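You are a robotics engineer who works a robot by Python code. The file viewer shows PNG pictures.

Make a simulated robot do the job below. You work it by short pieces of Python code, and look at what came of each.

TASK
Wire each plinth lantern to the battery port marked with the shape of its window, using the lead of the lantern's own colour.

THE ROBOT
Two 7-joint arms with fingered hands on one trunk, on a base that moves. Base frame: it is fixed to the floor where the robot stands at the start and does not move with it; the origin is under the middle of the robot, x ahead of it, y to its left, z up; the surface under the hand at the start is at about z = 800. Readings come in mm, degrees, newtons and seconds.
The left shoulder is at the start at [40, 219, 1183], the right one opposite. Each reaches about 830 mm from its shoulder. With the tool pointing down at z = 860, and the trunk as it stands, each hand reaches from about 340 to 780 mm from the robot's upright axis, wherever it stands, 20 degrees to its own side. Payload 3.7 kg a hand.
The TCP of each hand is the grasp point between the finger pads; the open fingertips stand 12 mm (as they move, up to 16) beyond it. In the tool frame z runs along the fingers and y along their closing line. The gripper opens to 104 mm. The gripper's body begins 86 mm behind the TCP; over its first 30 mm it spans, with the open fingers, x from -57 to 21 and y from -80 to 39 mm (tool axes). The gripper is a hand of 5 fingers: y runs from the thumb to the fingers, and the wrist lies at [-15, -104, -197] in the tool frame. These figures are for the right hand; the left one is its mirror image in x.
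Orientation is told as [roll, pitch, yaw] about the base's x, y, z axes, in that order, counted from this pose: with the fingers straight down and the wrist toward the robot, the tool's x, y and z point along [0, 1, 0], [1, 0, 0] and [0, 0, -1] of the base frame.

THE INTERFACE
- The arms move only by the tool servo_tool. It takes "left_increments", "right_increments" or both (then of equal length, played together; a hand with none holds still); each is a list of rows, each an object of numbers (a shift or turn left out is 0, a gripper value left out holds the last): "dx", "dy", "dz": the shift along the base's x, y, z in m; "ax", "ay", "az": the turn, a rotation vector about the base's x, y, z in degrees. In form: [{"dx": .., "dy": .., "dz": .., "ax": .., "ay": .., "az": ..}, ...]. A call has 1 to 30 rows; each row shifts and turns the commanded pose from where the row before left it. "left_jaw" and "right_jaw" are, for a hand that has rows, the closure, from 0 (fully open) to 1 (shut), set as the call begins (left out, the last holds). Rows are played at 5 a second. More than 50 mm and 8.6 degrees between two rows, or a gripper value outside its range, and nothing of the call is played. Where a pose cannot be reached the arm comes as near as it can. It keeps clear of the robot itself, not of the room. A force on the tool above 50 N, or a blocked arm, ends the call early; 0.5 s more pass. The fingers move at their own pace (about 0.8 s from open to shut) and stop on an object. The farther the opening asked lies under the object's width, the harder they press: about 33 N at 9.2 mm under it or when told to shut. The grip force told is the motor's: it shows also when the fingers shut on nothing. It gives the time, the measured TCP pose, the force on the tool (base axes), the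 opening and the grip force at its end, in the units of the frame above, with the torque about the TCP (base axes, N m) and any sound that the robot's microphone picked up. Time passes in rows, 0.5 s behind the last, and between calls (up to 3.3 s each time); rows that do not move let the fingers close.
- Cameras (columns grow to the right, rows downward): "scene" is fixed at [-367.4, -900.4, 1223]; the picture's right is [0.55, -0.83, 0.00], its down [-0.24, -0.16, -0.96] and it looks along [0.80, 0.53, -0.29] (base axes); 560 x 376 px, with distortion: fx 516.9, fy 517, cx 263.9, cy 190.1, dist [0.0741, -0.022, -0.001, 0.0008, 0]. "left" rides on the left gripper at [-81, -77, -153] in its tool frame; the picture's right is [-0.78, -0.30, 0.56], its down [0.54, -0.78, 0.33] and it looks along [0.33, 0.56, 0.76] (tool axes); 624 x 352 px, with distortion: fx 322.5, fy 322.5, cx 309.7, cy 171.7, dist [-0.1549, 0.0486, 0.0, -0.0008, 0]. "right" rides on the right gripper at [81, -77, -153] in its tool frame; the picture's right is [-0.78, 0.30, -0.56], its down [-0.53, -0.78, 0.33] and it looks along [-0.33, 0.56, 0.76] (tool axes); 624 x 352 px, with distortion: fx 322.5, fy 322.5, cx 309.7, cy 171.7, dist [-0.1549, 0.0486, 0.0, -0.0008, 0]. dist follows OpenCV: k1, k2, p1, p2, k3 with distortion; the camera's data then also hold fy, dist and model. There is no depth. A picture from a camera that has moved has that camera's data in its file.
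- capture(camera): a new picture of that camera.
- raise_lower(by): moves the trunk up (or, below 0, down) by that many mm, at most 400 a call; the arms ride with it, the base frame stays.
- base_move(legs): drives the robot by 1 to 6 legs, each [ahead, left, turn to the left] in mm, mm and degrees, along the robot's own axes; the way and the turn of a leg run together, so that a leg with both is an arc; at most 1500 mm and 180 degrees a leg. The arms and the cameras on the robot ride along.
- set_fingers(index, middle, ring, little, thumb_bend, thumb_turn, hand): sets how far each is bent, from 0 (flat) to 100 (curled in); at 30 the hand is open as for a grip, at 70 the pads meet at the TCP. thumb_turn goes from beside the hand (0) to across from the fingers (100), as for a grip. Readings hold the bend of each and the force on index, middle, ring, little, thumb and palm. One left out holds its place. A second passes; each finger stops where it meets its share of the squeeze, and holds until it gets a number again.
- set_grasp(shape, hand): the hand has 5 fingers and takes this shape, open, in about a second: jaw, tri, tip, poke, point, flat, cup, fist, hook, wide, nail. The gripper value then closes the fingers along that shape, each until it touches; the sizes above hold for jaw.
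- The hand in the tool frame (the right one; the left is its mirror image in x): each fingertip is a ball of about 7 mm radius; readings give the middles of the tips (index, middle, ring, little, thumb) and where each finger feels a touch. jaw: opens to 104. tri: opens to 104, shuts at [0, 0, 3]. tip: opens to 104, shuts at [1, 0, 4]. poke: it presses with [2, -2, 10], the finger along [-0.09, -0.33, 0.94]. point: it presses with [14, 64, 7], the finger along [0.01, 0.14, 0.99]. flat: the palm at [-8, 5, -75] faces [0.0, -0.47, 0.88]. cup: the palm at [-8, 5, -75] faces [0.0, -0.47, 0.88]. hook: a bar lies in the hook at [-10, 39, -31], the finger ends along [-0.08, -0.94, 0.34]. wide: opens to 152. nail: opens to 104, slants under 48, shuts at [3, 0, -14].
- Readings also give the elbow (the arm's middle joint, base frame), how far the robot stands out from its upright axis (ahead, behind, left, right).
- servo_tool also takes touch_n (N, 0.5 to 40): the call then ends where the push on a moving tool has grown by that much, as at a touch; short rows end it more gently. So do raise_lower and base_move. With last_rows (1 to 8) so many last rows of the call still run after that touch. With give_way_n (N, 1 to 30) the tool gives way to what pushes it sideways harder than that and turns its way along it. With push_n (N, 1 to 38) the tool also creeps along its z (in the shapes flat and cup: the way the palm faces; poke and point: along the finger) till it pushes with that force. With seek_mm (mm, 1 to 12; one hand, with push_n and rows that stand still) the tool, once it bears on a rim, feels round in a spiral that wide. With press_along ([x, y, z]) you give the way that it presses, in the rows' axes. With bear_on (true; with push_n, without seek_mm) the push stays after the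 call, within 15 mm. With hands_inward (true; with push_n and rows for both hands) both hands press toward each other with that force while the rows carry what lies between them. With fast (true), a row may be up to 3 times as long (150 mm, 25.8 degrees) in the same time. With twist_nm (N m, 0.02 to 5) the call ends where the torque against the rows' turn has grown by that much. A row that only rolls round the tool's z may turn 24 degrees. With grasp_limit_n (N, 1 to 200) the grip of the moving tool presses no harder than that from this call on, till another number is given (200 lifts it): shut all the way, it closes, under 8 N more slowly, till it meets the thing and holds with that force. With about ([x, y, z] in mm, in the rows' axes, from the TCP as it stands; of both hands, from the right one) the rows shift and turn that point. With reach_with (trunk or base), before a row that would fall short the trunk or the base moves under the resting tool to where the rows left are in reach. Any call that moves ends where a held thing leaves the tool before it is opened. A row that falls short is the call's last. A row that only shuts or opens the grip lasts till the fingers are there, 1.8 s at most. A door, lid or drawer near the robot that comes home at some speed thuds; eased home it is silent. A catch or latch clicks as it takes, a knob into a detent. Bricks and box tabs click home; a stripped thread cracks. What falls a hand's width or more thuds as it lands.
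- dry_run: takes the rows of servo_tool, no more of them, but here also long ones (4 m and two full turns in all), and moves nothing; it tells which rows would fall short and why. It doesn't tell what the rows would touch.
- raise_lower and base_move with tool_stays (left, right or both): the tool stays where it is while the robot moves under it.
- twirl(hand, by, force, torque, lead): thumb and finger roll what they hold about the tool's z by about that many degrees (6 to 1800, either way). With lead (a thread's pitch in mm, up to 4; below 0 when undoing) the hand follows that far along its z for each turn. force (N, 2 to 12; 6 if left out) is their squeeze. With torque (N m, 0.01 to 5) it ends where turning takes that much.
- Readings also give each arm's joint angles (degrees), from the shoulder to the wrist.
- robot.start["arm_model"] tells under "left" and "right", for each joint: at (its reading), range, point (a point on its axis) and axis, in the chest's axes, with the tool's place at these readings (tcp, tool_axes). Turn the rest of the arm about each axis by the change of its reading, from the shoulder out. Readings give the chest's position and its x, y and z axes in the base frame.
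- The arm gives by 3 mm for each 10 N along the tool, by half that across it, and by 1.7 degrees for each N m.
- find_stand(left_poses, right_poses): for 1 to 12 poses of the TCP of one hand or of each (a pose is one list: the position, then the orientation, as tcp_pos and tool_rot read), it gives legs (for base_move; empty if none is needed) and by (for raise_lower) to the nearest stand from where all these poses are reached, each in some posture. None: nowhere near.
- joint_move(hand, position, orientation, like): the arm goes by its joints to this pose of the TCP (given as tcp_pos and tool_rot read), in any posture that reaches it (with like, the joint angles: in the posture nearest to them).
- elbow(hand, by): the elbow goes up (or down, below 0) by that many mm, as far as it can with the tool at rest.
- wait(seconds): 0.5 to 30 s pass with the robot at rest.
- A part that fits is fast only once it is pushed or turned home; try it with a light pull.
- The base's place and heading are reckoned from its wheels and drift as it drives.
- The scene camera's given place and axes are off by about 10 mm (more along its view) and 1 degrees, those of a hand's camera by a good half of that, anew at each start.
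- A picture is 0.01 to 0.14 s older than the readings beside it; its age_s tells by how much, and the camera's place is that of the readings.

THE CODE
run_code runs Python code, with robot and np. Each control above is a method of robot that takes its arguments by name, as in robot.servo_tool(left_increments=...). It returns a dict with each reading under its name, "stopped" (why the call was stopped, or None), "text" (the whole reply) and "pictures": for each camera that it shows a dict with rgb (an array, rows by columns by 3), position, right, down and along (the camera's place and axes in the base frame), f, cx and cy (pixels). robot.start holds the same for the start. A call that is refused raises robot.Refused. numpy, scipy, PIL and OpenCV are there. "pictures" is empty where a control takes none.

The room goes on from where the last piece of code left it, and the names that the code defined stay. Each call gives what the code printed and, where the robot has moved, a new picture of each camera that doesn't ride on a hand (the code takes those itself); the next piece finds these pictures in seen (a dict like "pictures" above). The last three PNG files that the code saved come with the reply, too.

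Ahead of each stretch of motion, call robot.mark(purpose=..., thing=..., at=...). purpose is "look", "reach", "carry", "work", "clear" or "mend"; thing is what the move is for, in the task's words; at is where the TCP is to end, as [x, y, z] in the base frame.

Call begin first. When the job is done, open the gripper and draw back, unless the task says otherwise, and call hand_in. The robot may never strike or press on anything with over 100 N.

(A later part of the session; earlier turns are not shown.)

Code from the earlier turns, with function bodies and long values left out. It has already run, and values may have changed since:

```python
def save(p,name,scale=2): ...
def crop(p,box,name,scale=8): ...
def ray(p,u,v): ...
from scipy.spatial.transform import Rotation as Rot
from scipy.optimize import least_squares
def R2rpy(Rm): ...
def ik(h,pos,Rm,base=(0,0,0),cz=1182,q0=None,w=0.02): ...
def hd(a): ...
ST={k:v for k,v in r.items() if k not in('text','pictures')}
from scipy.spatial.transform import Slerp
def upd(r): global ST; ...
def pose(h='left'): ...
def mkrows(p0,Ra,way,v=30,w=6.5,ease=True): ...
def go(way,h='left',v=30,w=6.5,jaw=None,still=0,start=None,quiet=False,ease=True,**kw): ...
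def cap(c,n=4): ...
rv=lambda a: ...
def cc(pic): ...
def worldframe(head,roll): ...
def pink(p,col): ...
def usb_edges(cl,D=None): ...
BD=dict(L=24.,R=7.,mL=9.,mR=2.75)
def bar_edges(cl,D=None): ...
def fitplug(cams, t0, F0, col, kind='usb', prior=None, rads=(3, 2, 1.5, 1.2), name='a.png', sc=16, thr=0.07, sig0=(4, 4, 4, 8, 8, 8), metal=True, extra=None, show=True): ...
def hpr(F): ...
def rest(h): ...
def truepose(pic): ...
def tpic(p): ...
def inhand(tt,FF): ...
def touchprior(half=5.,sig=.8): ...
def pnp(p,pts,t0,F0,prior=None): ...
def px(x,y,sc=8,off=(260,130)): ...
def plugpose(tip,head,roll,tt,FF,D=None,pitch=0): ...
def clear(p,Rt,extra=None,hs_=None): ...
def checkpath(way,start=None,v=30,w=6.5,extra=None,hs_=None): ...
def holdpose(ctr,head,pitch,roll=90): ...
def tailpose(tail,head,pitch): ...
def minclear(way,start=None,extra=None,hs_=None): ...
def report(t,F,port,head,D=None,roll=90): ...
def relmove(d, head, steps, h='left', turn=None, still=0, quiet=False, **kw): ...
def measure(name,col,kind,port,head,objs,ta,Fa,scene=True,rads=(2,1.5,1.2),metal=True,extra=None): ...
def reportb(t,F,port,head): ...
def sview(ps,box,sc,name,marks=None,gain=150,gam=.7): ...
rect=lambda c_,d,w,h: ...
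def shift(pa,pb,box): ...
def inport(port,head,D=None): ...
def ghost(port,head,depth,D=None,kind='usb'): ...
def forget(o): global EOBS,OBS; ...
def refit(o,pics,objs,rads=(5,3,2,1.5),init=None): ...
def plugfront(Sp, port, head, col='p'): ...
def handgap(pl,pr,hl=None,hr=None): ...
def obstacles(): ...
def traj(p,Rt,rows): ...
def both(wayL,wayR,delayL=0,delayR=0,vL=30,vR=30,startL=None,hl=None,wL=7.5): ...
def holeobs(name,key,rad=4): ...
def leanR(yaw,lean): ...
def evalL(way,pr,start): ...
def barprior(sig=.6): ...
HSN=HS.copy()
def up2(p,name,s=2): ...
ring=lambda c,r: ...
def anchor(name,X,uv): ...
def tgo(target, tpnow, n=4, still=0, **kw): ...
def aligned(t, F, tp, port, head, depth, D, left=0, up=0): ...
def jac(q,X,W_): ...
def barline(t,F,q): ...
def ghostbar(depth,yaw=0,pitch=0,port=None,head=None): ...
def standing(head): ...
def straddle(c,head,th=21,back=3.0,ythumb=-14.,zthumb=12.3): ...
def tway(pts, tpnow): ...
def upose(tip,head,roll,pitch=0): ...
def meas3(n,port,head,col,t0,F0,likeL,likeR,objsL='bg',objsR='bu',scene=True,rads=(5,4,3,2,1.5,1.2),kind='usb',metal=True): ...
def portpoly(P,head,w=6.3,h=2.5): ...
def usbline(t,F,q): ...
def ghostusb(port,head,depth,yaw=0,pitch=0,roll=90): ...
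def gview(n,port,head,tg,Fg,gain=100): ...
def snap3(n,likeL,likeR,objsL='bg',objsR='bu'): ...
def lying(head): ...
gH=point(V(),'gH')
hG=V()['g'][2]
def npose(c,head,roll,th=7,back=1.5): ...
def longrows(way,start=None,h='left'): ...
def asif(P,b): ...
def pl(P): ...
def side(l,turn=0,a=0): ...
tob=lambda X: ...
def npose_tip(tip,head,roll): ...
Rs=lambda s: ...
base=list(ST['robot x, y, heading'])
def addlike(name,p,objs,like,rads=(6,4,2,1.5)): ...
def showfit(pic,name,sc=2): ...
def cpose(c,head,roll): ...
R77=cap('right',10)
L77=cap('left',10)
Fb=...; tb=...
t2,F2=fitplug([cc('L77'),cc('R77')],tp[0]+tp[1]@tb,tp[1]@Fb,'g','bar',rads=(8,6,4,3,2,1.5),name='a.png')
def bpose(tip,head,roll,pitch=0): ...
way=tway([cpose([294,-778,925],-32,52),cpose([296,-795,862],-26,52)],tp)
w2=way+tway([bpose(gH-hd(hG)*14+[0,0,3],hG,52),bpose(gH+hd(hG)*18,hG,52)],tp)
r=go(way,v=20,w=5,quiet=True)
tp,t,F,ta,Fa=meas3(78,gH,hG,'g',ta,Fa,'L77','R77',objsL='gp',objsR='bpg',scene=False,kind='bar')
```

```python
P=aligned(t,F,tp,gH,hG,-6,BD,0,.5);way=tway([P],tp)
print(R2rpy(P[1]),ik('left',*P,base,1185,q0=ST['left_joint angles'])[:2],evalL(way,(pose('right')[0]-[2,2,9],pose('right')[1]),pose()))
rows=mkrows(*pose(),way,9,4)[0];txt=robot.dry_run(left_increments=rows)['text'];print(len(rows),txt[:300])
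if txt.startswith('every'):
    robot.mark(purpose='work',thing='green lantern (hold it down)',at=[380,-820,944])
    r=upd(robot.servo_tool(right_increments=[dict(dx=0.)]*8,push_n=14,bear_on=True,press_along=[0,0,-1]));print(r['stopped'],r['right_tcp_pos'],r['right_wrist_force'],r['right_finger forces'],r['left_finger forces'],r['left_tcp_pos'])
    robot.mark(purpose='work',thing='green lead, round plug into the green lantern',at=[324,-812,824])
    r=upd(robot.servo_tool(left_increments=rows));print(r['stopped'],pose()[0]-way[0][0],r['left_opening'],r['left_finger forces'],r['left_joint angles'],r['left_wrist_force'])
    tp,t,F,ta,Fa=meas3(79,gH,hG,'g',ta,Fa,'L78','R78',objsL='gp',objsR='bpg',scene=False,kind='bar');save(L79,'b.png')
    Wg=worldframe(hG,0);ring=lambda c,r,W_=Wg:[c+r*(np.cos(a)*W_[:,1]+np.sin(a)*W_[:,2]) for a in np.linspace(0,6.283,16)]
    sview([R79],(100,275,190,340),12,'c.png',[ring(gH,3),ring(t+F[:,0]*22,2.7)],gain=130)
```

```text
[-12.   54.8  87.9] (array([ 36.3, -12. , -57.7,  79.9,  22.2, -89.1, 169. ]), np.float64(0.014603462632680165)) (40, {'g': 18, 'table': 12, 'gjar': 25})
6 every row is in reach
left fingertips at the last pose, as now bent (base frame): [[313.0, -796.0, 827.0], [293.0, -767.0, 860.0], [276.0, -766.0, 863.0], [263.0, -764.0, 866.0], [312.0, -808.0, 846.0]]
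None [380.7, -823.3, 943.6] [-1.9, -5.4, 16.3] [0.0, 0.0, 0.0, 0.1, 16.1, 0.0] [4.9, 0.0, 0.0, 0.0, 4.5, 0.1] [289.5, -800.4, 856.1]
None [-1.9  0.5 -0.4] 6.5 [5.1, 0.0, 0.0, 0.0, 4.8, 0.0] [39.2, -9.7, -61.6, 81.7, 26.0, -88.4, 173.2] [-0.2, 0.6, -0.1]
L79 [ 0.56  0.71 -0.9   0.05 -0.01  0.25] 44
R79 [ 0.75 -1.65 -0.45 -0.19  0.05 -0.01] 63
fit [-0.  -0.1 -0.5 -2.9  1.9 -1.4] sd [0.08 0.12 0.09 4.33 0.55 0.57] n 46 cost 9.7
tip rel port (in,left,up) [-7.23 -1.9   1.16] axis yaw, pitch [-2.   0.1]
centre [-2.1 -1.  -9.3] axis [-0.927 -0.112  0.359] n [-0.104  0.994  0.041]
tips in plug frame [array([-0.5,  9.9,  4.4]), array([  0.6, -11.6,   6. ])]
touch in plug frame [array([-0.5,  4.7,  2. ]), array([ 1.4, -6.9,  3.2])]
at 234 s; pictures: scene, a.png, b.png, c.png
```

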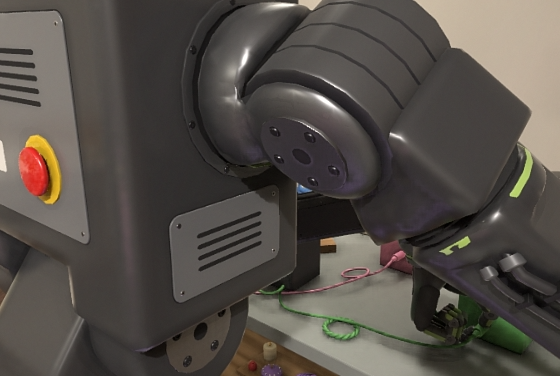

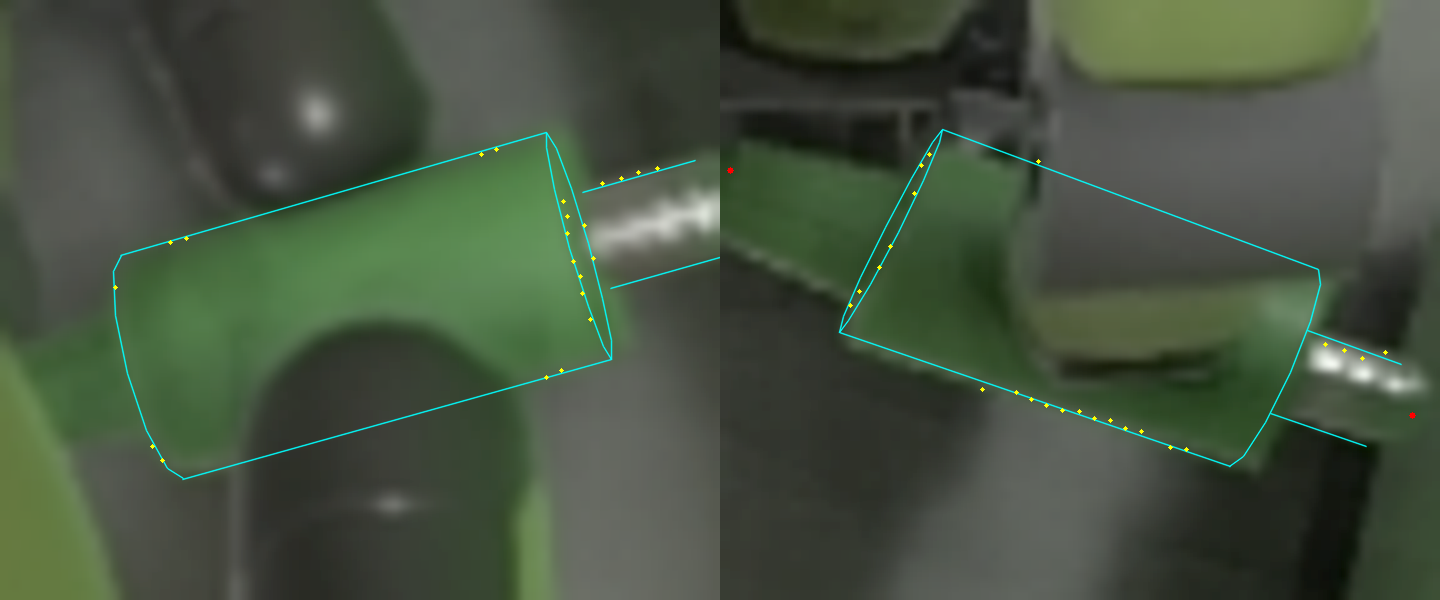

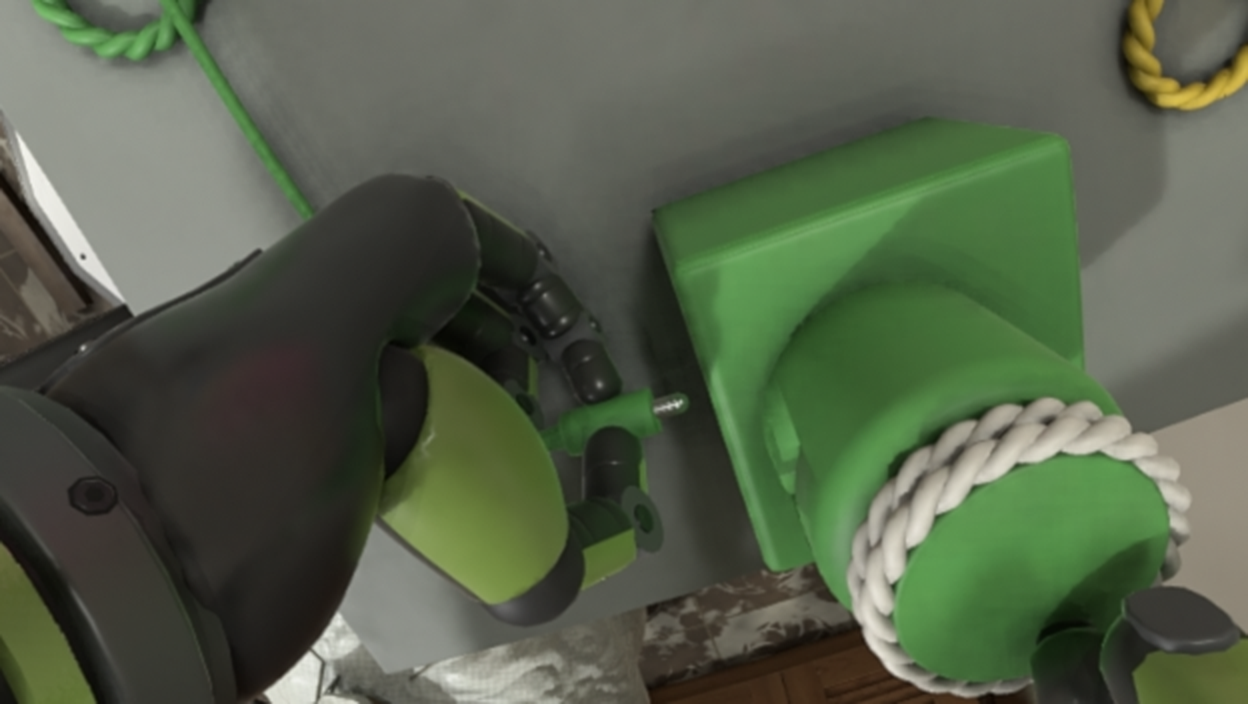

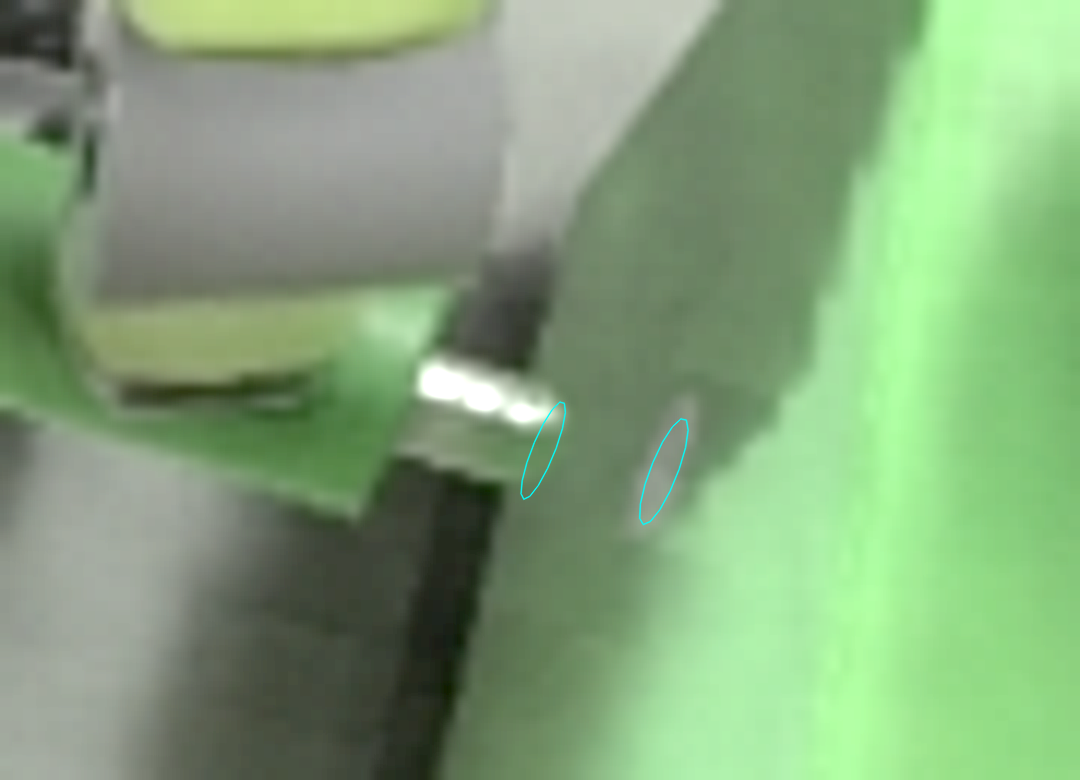

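```python
r=relmove([(3.5,1.6,-1.4),(8,0,0)],hG,[2,6],touch_n=3,quiet=True);print(r['stopped'],r['left_tcp_pos'],Wg.T@r['left_wrist_force'],r['left_opening'],r['left_finger forces'],r['left_fingertips'])
tp,t,F,ta2,Fa2=meas3(80,gH,hG,'g',ta,Fa,'L79','R79',objsL='gp',objsR='bpg',scene=False,kind='bar',rads=(3,2,1.5))
tg,Fg=ghostbar(3,port=gH,head=hG)
sview([R80],(100,275,190,340),12,'c.png',barline(tg,Fg,cc('R80'))+[ring(gH,3)],gain=130);sview([L80],(260,165,360,245),11,'b.png',barline(tg,Fg,cc('L80')),gain=130)
```

```text
stopped in row 8 (left hand): the force on the tool changed by as much as was asked; the commanded pose now lies on the row's line, as far along as the tool got [321.4, -813.3, 825.0] [ 0.4 -0.2  0.6] 6.5 [5.4, 0.0, 0.0, 0.0, 5.4, 0.0] [[-4.3, 8.9, -13.2], [8.7, -2.2, -59.8], [24.6, -3.5, -65.2], [37.9, -5.9, -70.0], [-2.5, -13.2, -14.7]]
L80 [ 0.66  1.18  0.19  0.07 -0.08  0.27] 45
R80 [ 0.76 -1.58 -0.5  -0.2   0.05 -0.01] 54
fit [-0.5 -0.1 -0.6  9.6  0.8 -1.5] sd [0.17 0.26 0.12 3.29 1.18 1.54] n 25 cost 5.0
tip rel port (in,left,up) [ 1.14 -1.52 -0.36] axis yaw, pitch [-3.6  1.1]
centre [-1.5 -1.1 -9. ] axis [-0.918 -0.137  0.372] n [-0.188  0.976 -0.105]
tips in plug frame [array([-0.3, 10.7,  3.2]), array([  0.5, -11. ,   7.7])]
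touch in plug frame [array([-0.8,  5.4,  1.6]), array([ 4.1, -6.1,  4.7])]
at 236 s; pictures: scene, a.png, c.png, b.png
```

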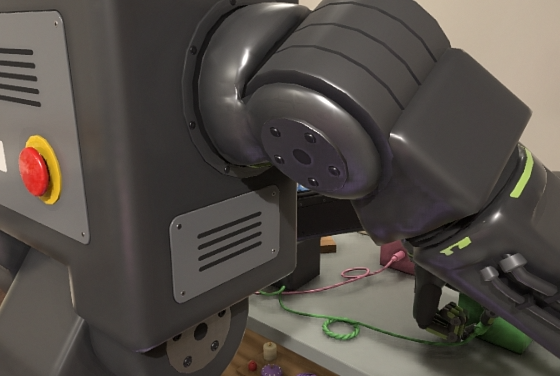

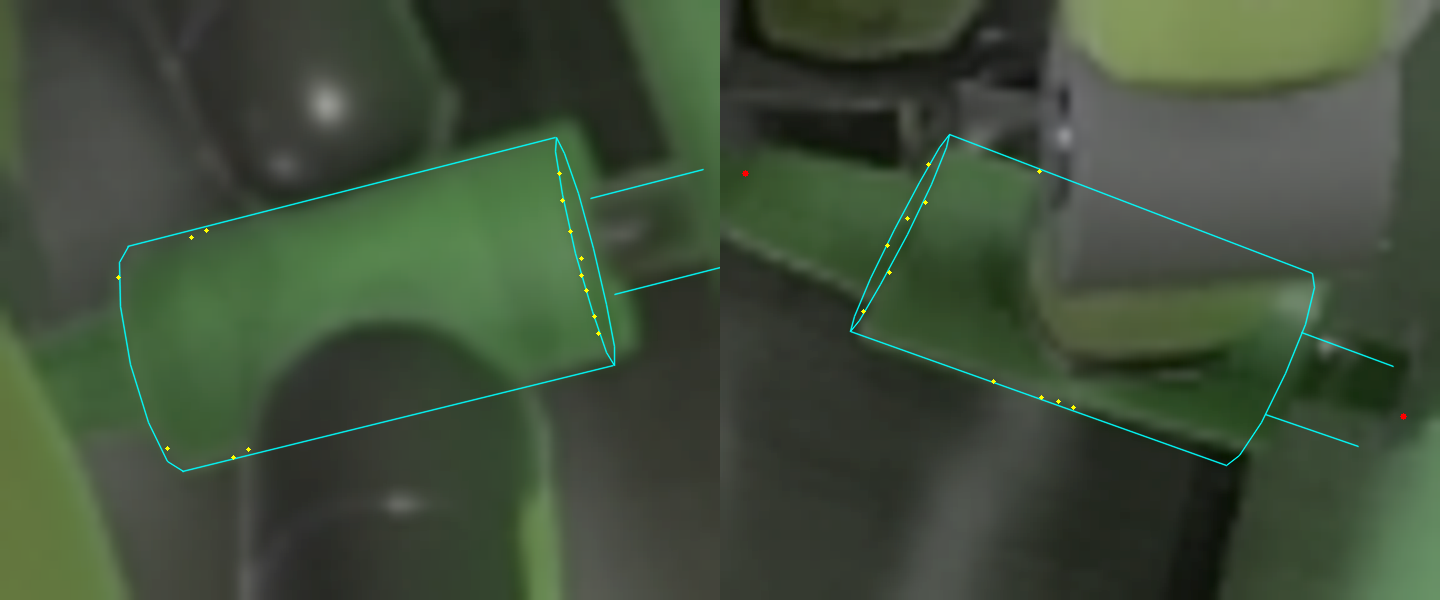

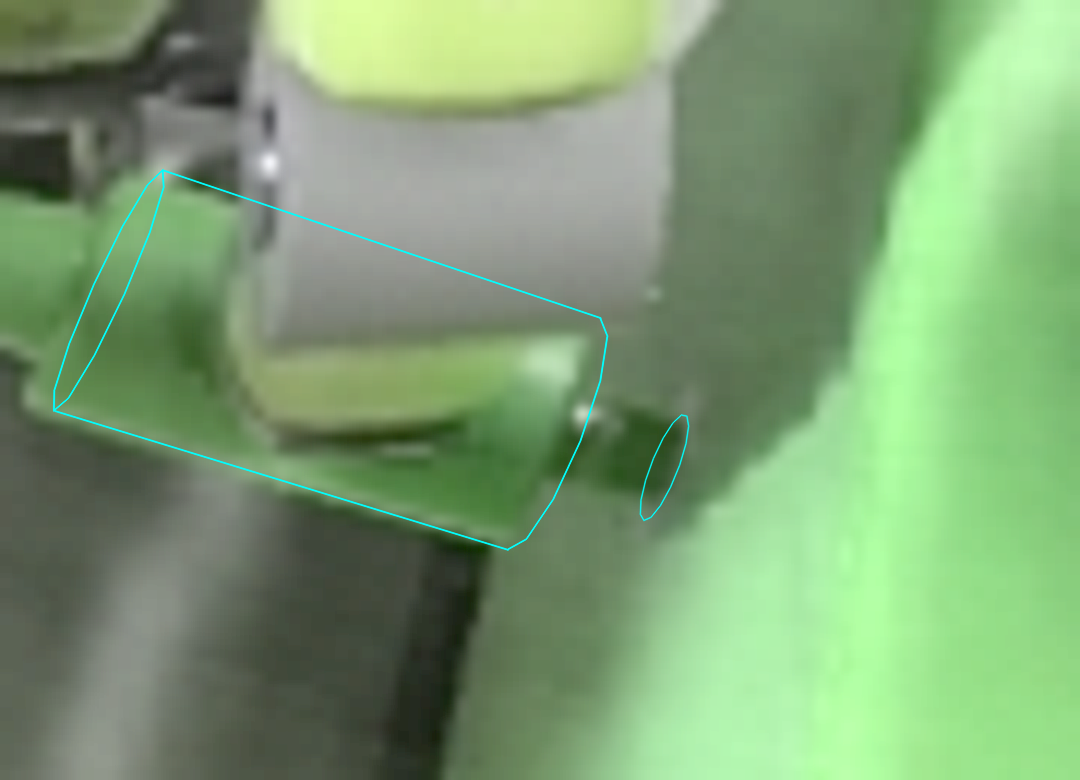

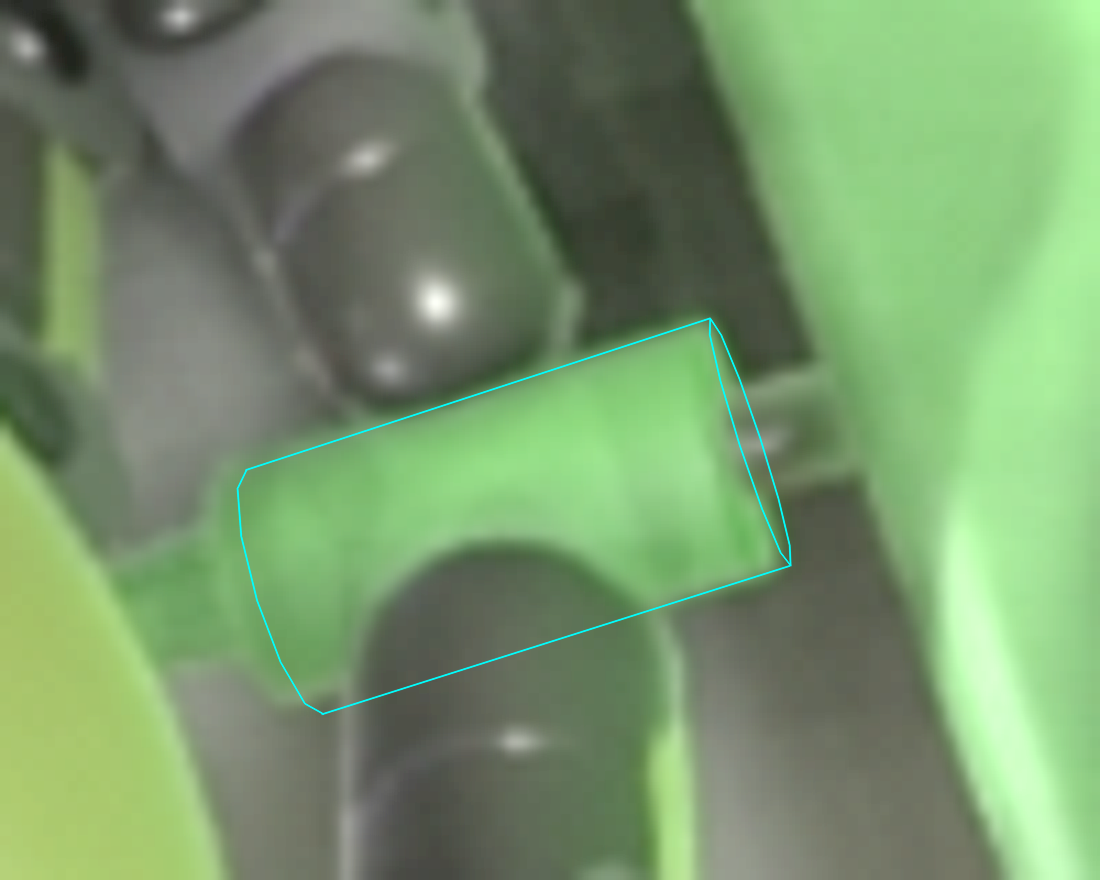

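```python
d=pose()[1]@np.array([3.0,.9,3.9]);print(Wg.T@d);d=d/2000
r=upd(robot.servo_tool(left_increments=[dict(dx=0.)]+[dict(dx=float(d[0]),dy=float(d[1]),dz=float(d[2]))]*2,left_jaw=.86));print(r['stopped'],r['left_tcp_pos'],r['left_opening'],r['left_finger forces'])
r=upd(robot.servo_tool(left_increments=[dict(dx=0.)]*3,left_jaw=1.0,grasp_limit_n=10));print(r['stopped'],r['left_tcp_pos'],Wg.T@r['left_wrist_force'],r['left_opening'],r['left_finger forces'],r['left_fingertips'],r.get('left_touch'))
snap3(81,'L80','R80','gp','bpg');tp=truepose('L81');print('ghost in tool',tp[1].T@(tg-tp[0]))
sview([R81],(100,275,190,340),12,'c.png',barline(tg,Fg,cc('R81'))+[ring(gH,3)],gain=130);sview([L81],(260,165,360,245),11,'b.png',barline(tg,Fg,cc('L81')),gain=130)
```

```text
[-1.6 -3.4 -3.3]
None [319.6, -816.4, 823.6] 15.0 [3.9, 0.0, 0.0, 0.0, 0.0, 0.1]
None [319.0, -816.6, 821.9] [-1.6 -0.6  0.5] 6.8 [7.7, 0.1, 0.0, 0.0, 8.4, 0.0] [[-5.4, 9.7, -13.1], [8.5, -3.6, -55.4], [24.3, -5.8, -62.6], [35.4, -6.5, -68.1], [-1.9, -13.5, -15.1]] [[-2.4, 5.1, -9.9], None, None, None, [-4.6, -8.4, -10.6]]
L81 [ 1.76  1.88  0.34  0.1  -0.18  0.36] 45
R81 [ 0.65 -0.65 -0.05 -0.18  0.02  0.17] 52
ghost in tool [ -6.4  -3.  -13.9]
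at 239 s; pictures: scene, c.png, b.png
```

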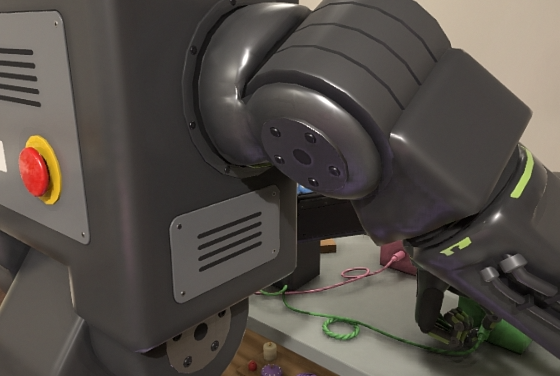

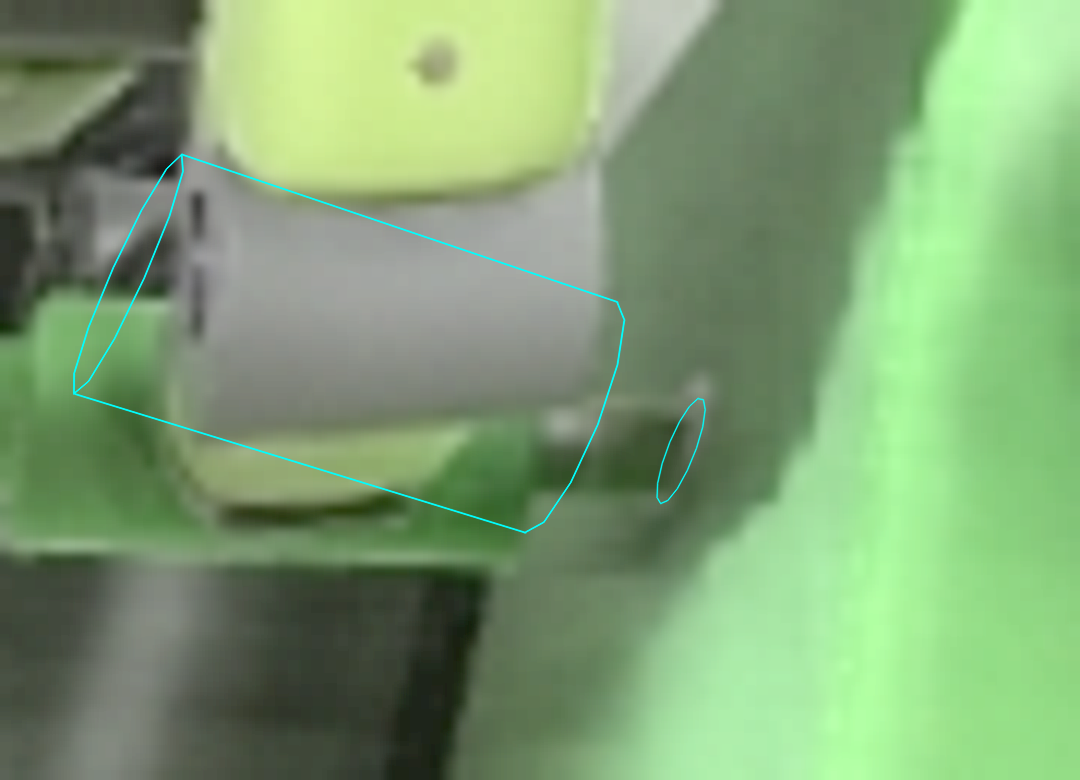

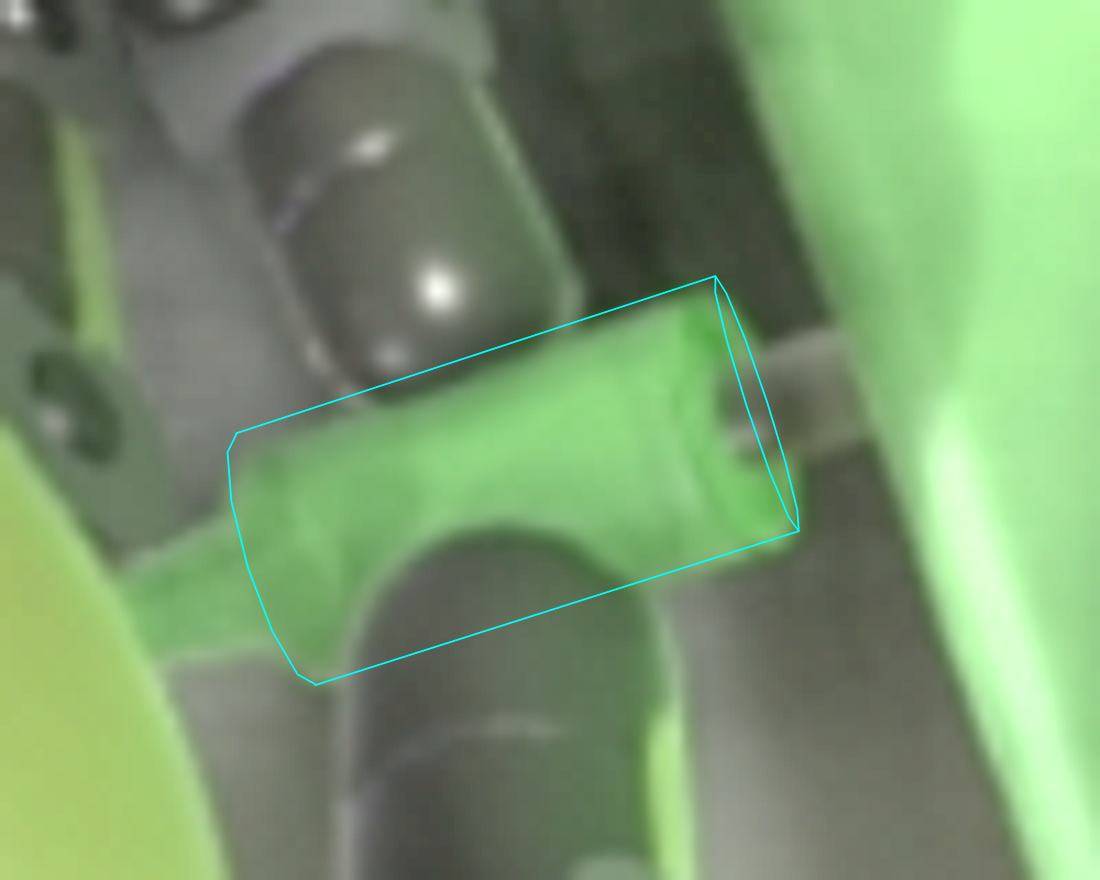

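```python
BD['L']=26.
def barpts(n,pts,t0,F0):
    # manual silhouette points: (cam, kind, u, v); kind 'side' = on the body's outline, 'pin' = on the pin's outline, or a point on the axis at that x
    cams={c:cc(c+str(n)) for c in 'LR'}
    def un(x): return t0+F0@x[:3],F0@rv([0,x[3],x[4]])
    def f(x):
        t,F=un(x);res=[]
        for c,k,u,w in pts:
            o,d=ray(cams[c],u,w);nrm=np.cross(d,F[:,0]);nrm/=np.linalg.norm(nrm);dist=(t-o)@nrm
            if k=='side': res.append(abs(dist)-6.5)
            elif k=='pin': res.append(abs(dist)-2.75)
            else: X=t+F[:,0]*k;res+=list(np.cross(X-o,d))
        return np.r_[res,x/[20,20,20,60,60]]
    s=least_squares(f,np.zeros(5));print('res',s.fun[:-5].round(1));return un(s.x)
Rr_=lambda x,y:(100+(x+.5)/12-.5,275+(y+.5)/12-.5);Ll_=lambda x,y:(260+(x+.5)/11-.5,165+(y+.5)/11-.5)
pts=[('R','side',*Rr_(40,556)),('R','side',*Rr_(490,572)),('R','side',*Rr_(100,292)),('R','pin',*Rr_(620,402)),('R','pin',*Rr_(600,494)),
     ('L','side',*Ll_(290,445)),('L','side',*Ll_(640,305)),('L','side',*Ll_(720,572)),('L','side',*Ll_(320,683)),('L',13.,*Ll_(745,412))]
t0_,F0_=ghostbar(1.5,12,12,gH,hG);t,F=barpts(81,pts,t0_,F0_);reportb(t,F,gH,hG)
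tb,Fb=tp[1].T@(t-tp[0]),tp[1].T@F;inhand(tb,Fb)
sview([R81],(95,275,185,340),12,'c.png',barline(t,F,cc('R81'))+[ring(gH,3)],gain=130);sview([L81],(260,165,360,245),11,'b.png',barline(t,F,cc('L81')),gain=130);S81=cap('scene',8);sview([S81],(420,290,520,365),11,'a.png',barline(t,F,cc(S81)),gain=130)
```

```text
res [ 0.2  0.2  0.3 -0.2 -0.3 -0.4  0.3  0.4 -0.4  0.1 -0.  -0. ]
tip rel port (in,left,up) [1.81 0.01 0.58] axis yaw, pitch [ 8.1 13.5]
centre [-4.1 -0.8 -9.2] axis [-0.977 -0.194  0.089] n [-0.19   0.6   -0.777]
tips in plug frame [array([-1.1,  9.6, -5.9]), array([-0.2, -3.5, 13.7])]
touch in plug frame [array([-2.8,  3.8, -4. ]), array([ 1.9, -3.4,  6.7])]
at 239 s; pictures: c.png, b.png, a.png
```

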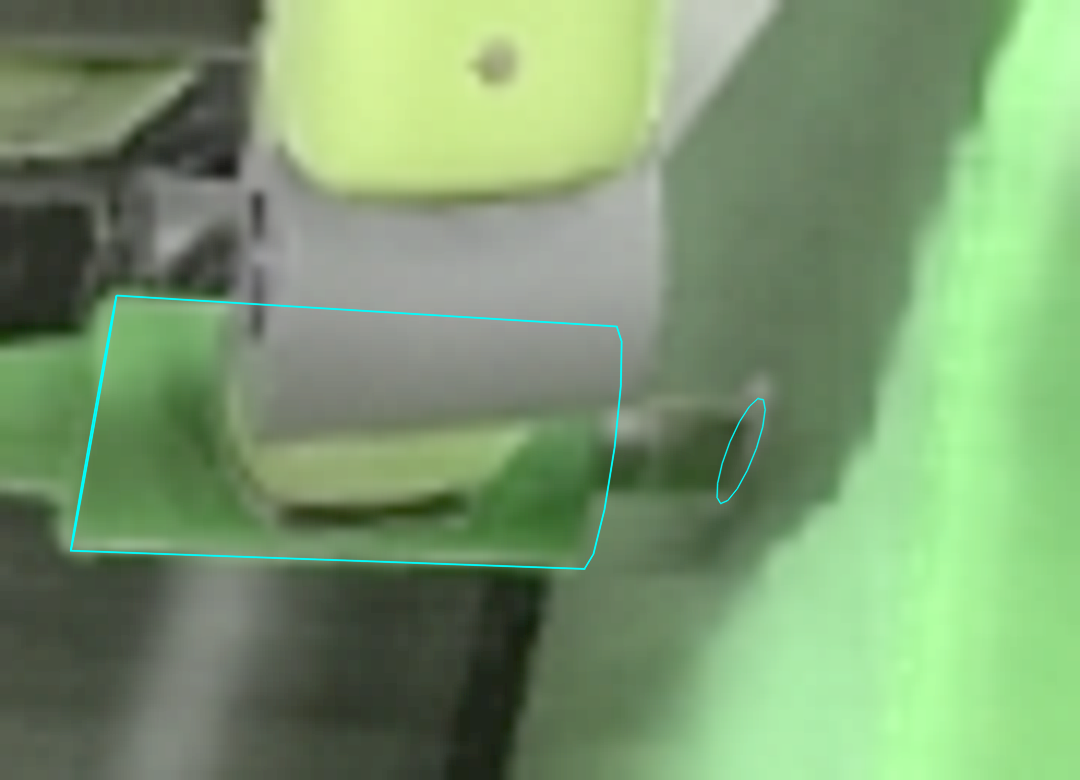

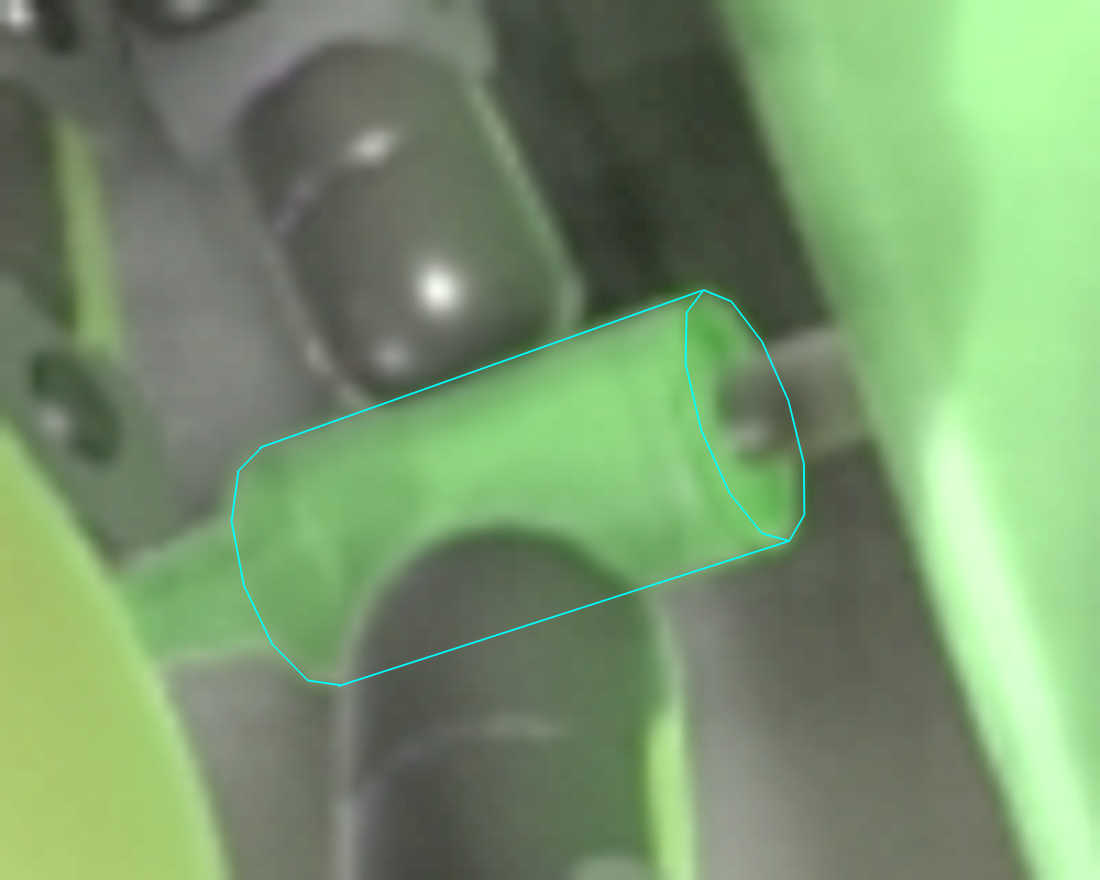

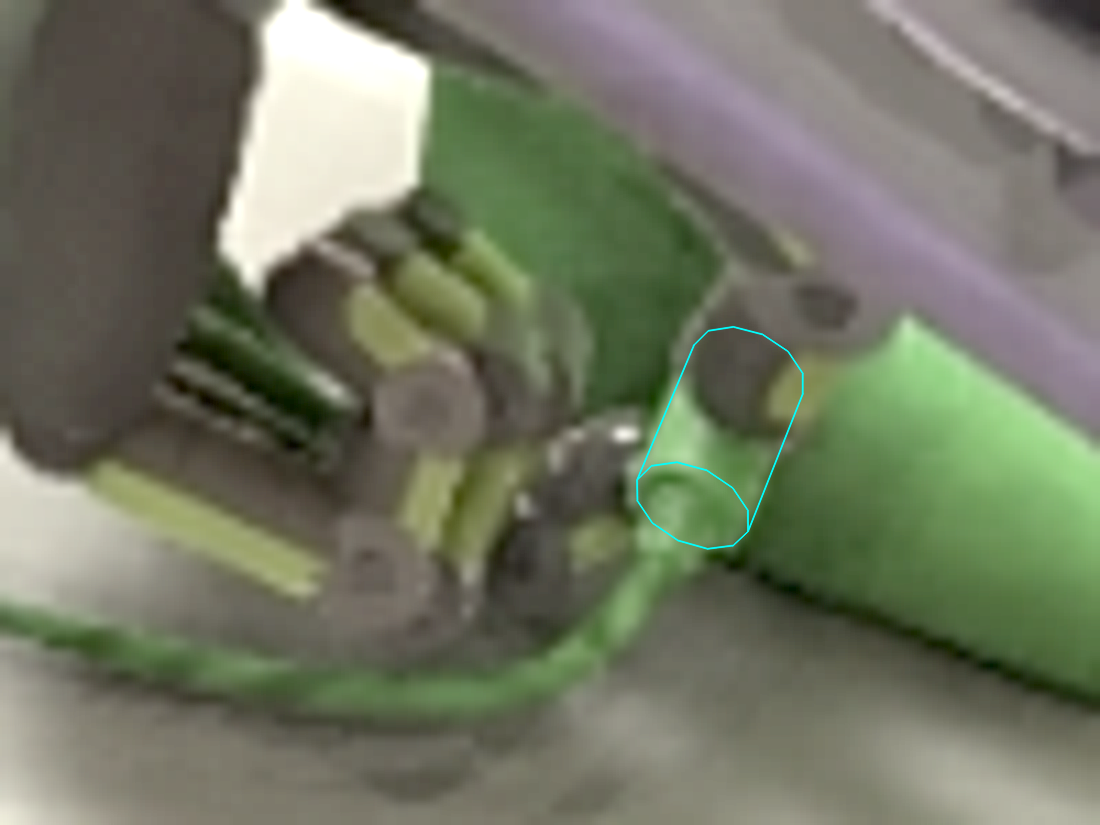

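```python
BD['L']=25.;t=t+F[:,0]*.5
tb=tp[1].T@(t-tp[0])
for frac in(1,.8):
    P=aligned(t,F,tp,gH,hG,2.5,BD)
    Rm=Slerp([0,1],Rot.from_matrix([tp[1],P[1]]))(frac).as_matrix()
    for dep in(2.5,10):
        Pq=(gH+Wg@[dep-22,0,0]-Rm@tb,Rm)
        print(frac,dep,R2rpy(Rm),[(round(a,1),b,c) for a,b,c in clear(*Pq,hs_=HSN)[:4]],handgap(Pq,truepose('R81'),HSN),ik('left',*Pq,base,1185,q0=ST['left_joint angles'])[0].round())
tp44=truepose('L44');print('pink at full push',[(round(a,1),b,c) for a,b,c in clear(*tp44,hs_=HSN)[:4]],handgap(tp44,truepose('R44'),HSN),R2rpy(tp44[1]))
```

```text
1 2.5 [ 9.2 51.5 97.3] [(np.float64(4.2), 'g', 5), (np.float64(7.7), 'gjar', 7), (np.float64(11.5), 'table', 1), (np.float64(89.6), 'pjar', 23)] (37, 23, 1) [ 45. -14. -54.  67.  40. -92. 159.]
1 10 [ 9.2 51.5 97.3] [(np.float64(-2.8), 'g', 5), (np.float64(0.3), 'gjar', 7), (np.float64(11.5), 'table', 1), (np.float64(85.5), 'pjar', 23)] (36, 21, 1) [ 46. -14. -54.  65.  40. -91. 158.]
0.8 2.5 [ 5.  52.3 95.6] [(np.float64(5.5), 'g', 5), (np.float64(11.2), 'table', 1), (np.float64(11.7), 'gjar', 7), (np.float64(95.0), 'pjar', 23)] (37, 23, 1) [ 44. -13. -56.  70.  38. -91. 162.]
0.8 10 [ 5.  52.3 95.6] [(np.float64(-1.5), 'g', 5), (np.float64(4.3), 'gjar', 7), (np.float64(11.2), 'table', 1), (np.float64(90.5), 'pjar', 23)] (39, 23, 1) [ 45. -13. -55.  68.  38. -90. 161.]
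pink at full push [(np.float64(-1.4), 'p', 5), (np.float64(2.1), 'pjar', 7), (np.float64(12.3), 'table', 1), (np.float64(37.7), 'b', 18)] (28, 24, 1) [-3.3 50.  83.1]
at 239 s; pictures: none, as the robot has not moved
```

```python
a_=Rot.from_matrix(P[1]@tp[1].T).as_rotvec();at=np.degrees(tp[1].T@a_);print('needed turn in tool axes',at)
Rm=tp[1]@rv([0,at[1]*.8,at[2]*.25]);Pq=(gH+Wg@[4-22,0,0]-Rm@tb,Rm);P9=(gH+Wg@[10-22,0,0]-Rm@tb,Rm)
print([(round(a,1),b,c) for a,b,c in clear(*P9,hs_=HSN)[:3]],handgap(P9,truepose('R81'),HSN))
r=tgo(Pq,tp,5,left_jaw=1.0,grasp_limit_n=11);print(Wg.T@r['left_wrist_force'],r['left_opening'],r['left_finger forces'],r['left_fingertips'],r.get('left_touch'))
snap3(82,'L80','R80','gp','bpg');tp=truepose('L82');print('ghost in tool',tp[1].T@(tg-tp[0]))
sview([R82],(100,275,190,340),12,'c.png',barline(tg,Fg,cc('R82'))+[ring(gH,3)],gain=130);sview([L82],(260,165,360,245),11,'b.png',barline(tg,Fg,cc('L82')),gain=130);sview([S82],(440,295,510,350),14,'a.png',barline(tg,Fg,cc(S82)),gain=130)
```

```text
needed turn in tool axes [-3.4 14.2 -5.7]
[(np.float64(0.7), 'g', 5), (np.float64(7.1), 'gjar', 7), (np.float64(10.2), 'table', 1)] (40, 23, 1)
shift [-0.   3.2  5. ] turn [-0.   7.7 -8.5]
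None [-1.4  2.8  5.9] [-2.4, -0.6, 1.2]
[-2.2 -1.   1.2] 6.4 [8.2, 0.0, 0.0, 0.1, 10.0, 0.0] [[-3.4, 10.3, -12.9], [9.0, -2.4, -59.4], [25.1, -4.9, -65.1], [37.0, -6.6, -71.2], [-1.9, -13.5, -15.1]] [[-1.1, 4.9, -11.2], None, None, None, [-3.7, -8.4, -10.5]]
L82 [ 0.75  0.9   0.16 -0.01 -0.06  0.23] 41
R82 [ 0.58 -0.77 -0.06 -0.23 -0.04  0.2 ] 34
ghost in tool [-4.  -0.7 -9.1]
at 240 s; pictures: scene, c.png, b.png, a.png
```

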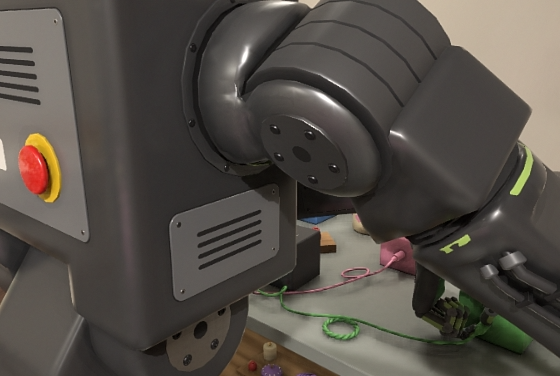

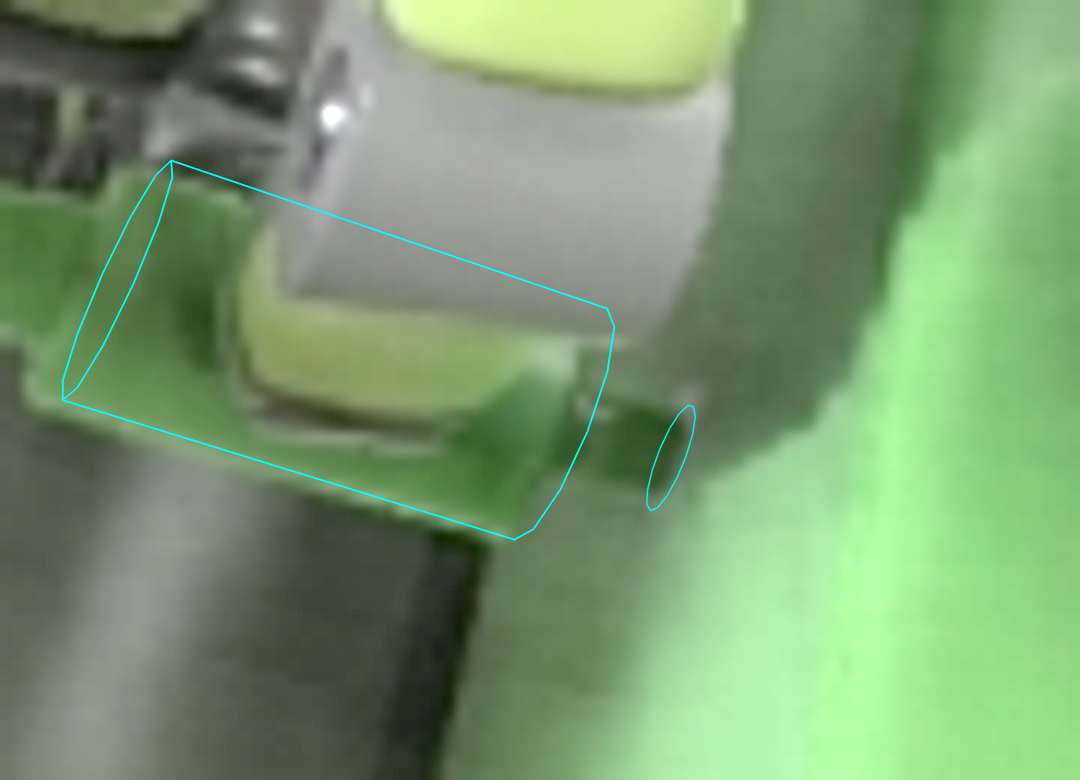

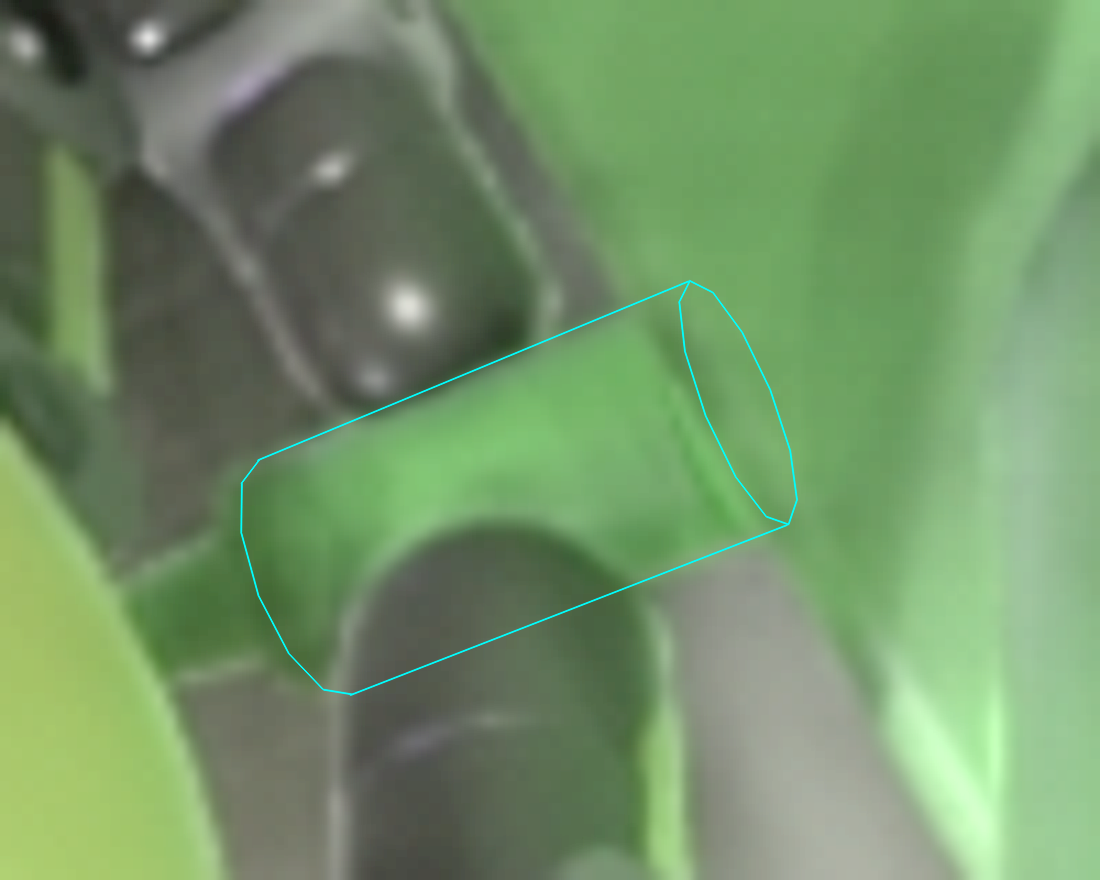

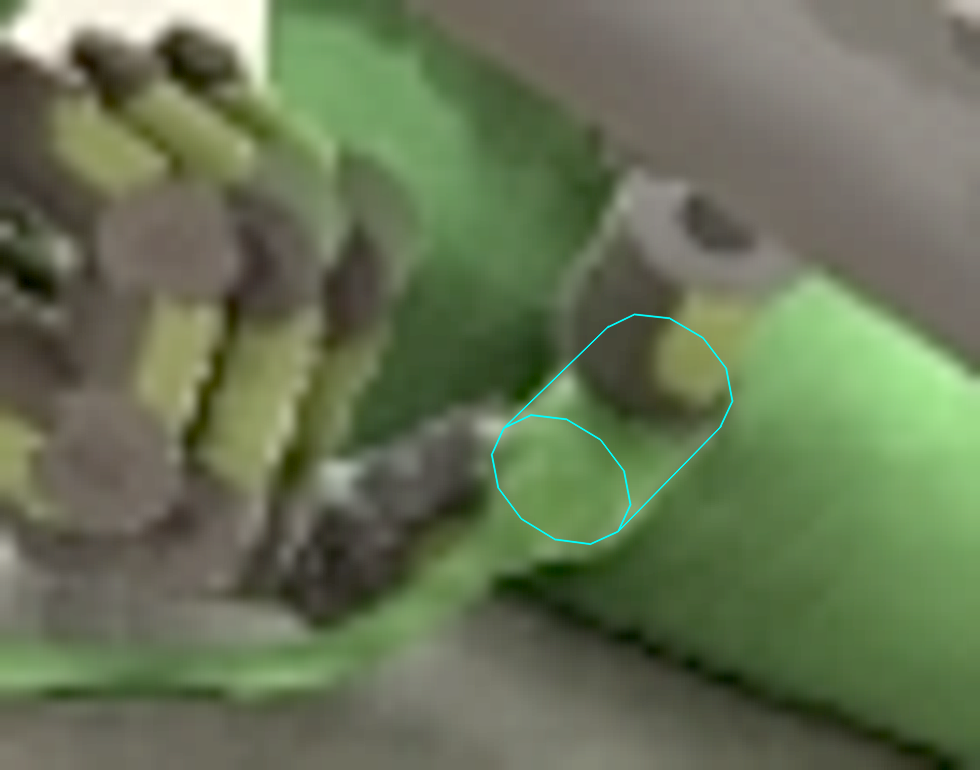

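```python
r=relmove([(4,.4,.8),(7,.4,.5)],hG,[3,5],touch_n=8,left_jaw=1.0,grasp_limit_n=14,quiet=True);print(r['stopped'],r['left_tcp_pos'],Wg.T@r['left_wrist_force'],r['left_opening'],r['left_finger forces'],r['left_fingertips'],r.get('left_touch'),r.get('heard'))
snap3(83,'L82','R82','gp','bpg');tp=truepose('L83');tg,Fg=ghostbar(7,port=gH,head=hG);print('ghost in tool',tp[1].T@(tg-tp[0]))
def bview(n,tg,Fg,H_,sb=(440,295,510,350)):
    g=lambda c:globals()[c+str(n)]
    sview([g('R')],(100,275,190,340),12,'c.png',barline(tg,Fg,cc(g('R')))+[ring(H_,3)],gain=130);sview([g('L')],(260,165,360,245),11,'b.png',barline(tg,Fg,cc(g('L'))),gain=130);sview([g('S')],sb,14,'a.png',barline(tg,Fg,cc(g('S'))),gain=130)
bview(83,tg,Fg,gH)
```

```text
stopped in row 8 (left hand): the force on the tool changed by as much as was asked; the commanded pose now lies on the row's line, as far along as the tool got [322.1, -815.7, 829.6] [-3.2 -1.5  1.4] 6.4 [11.6, 0.1, 0.0, 0.0, 12.8, 0.0] [[-2.9, 8.8, -13.6], [8.7, -1.9, -58.6], [24.9, -3.6, -64.4], [37.0, -6.6, -71.2], [-2.4, -12.2, -16.5]] [[-1.7, 5.0, -10.7], None, None, None, [-3.8, -8.2, -12.0]] None
L83 [ 1.03  1.27 -0.29 -0.01 -0.1   0.22] 43
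R83 [ 0.75 -0.44  0.89 -0.13 -0.06  0.26] 34
ghost in tool [-3.3  1.2 -8.7]
at 243 s; pictures: scene, c.png, b.png, a.png
```

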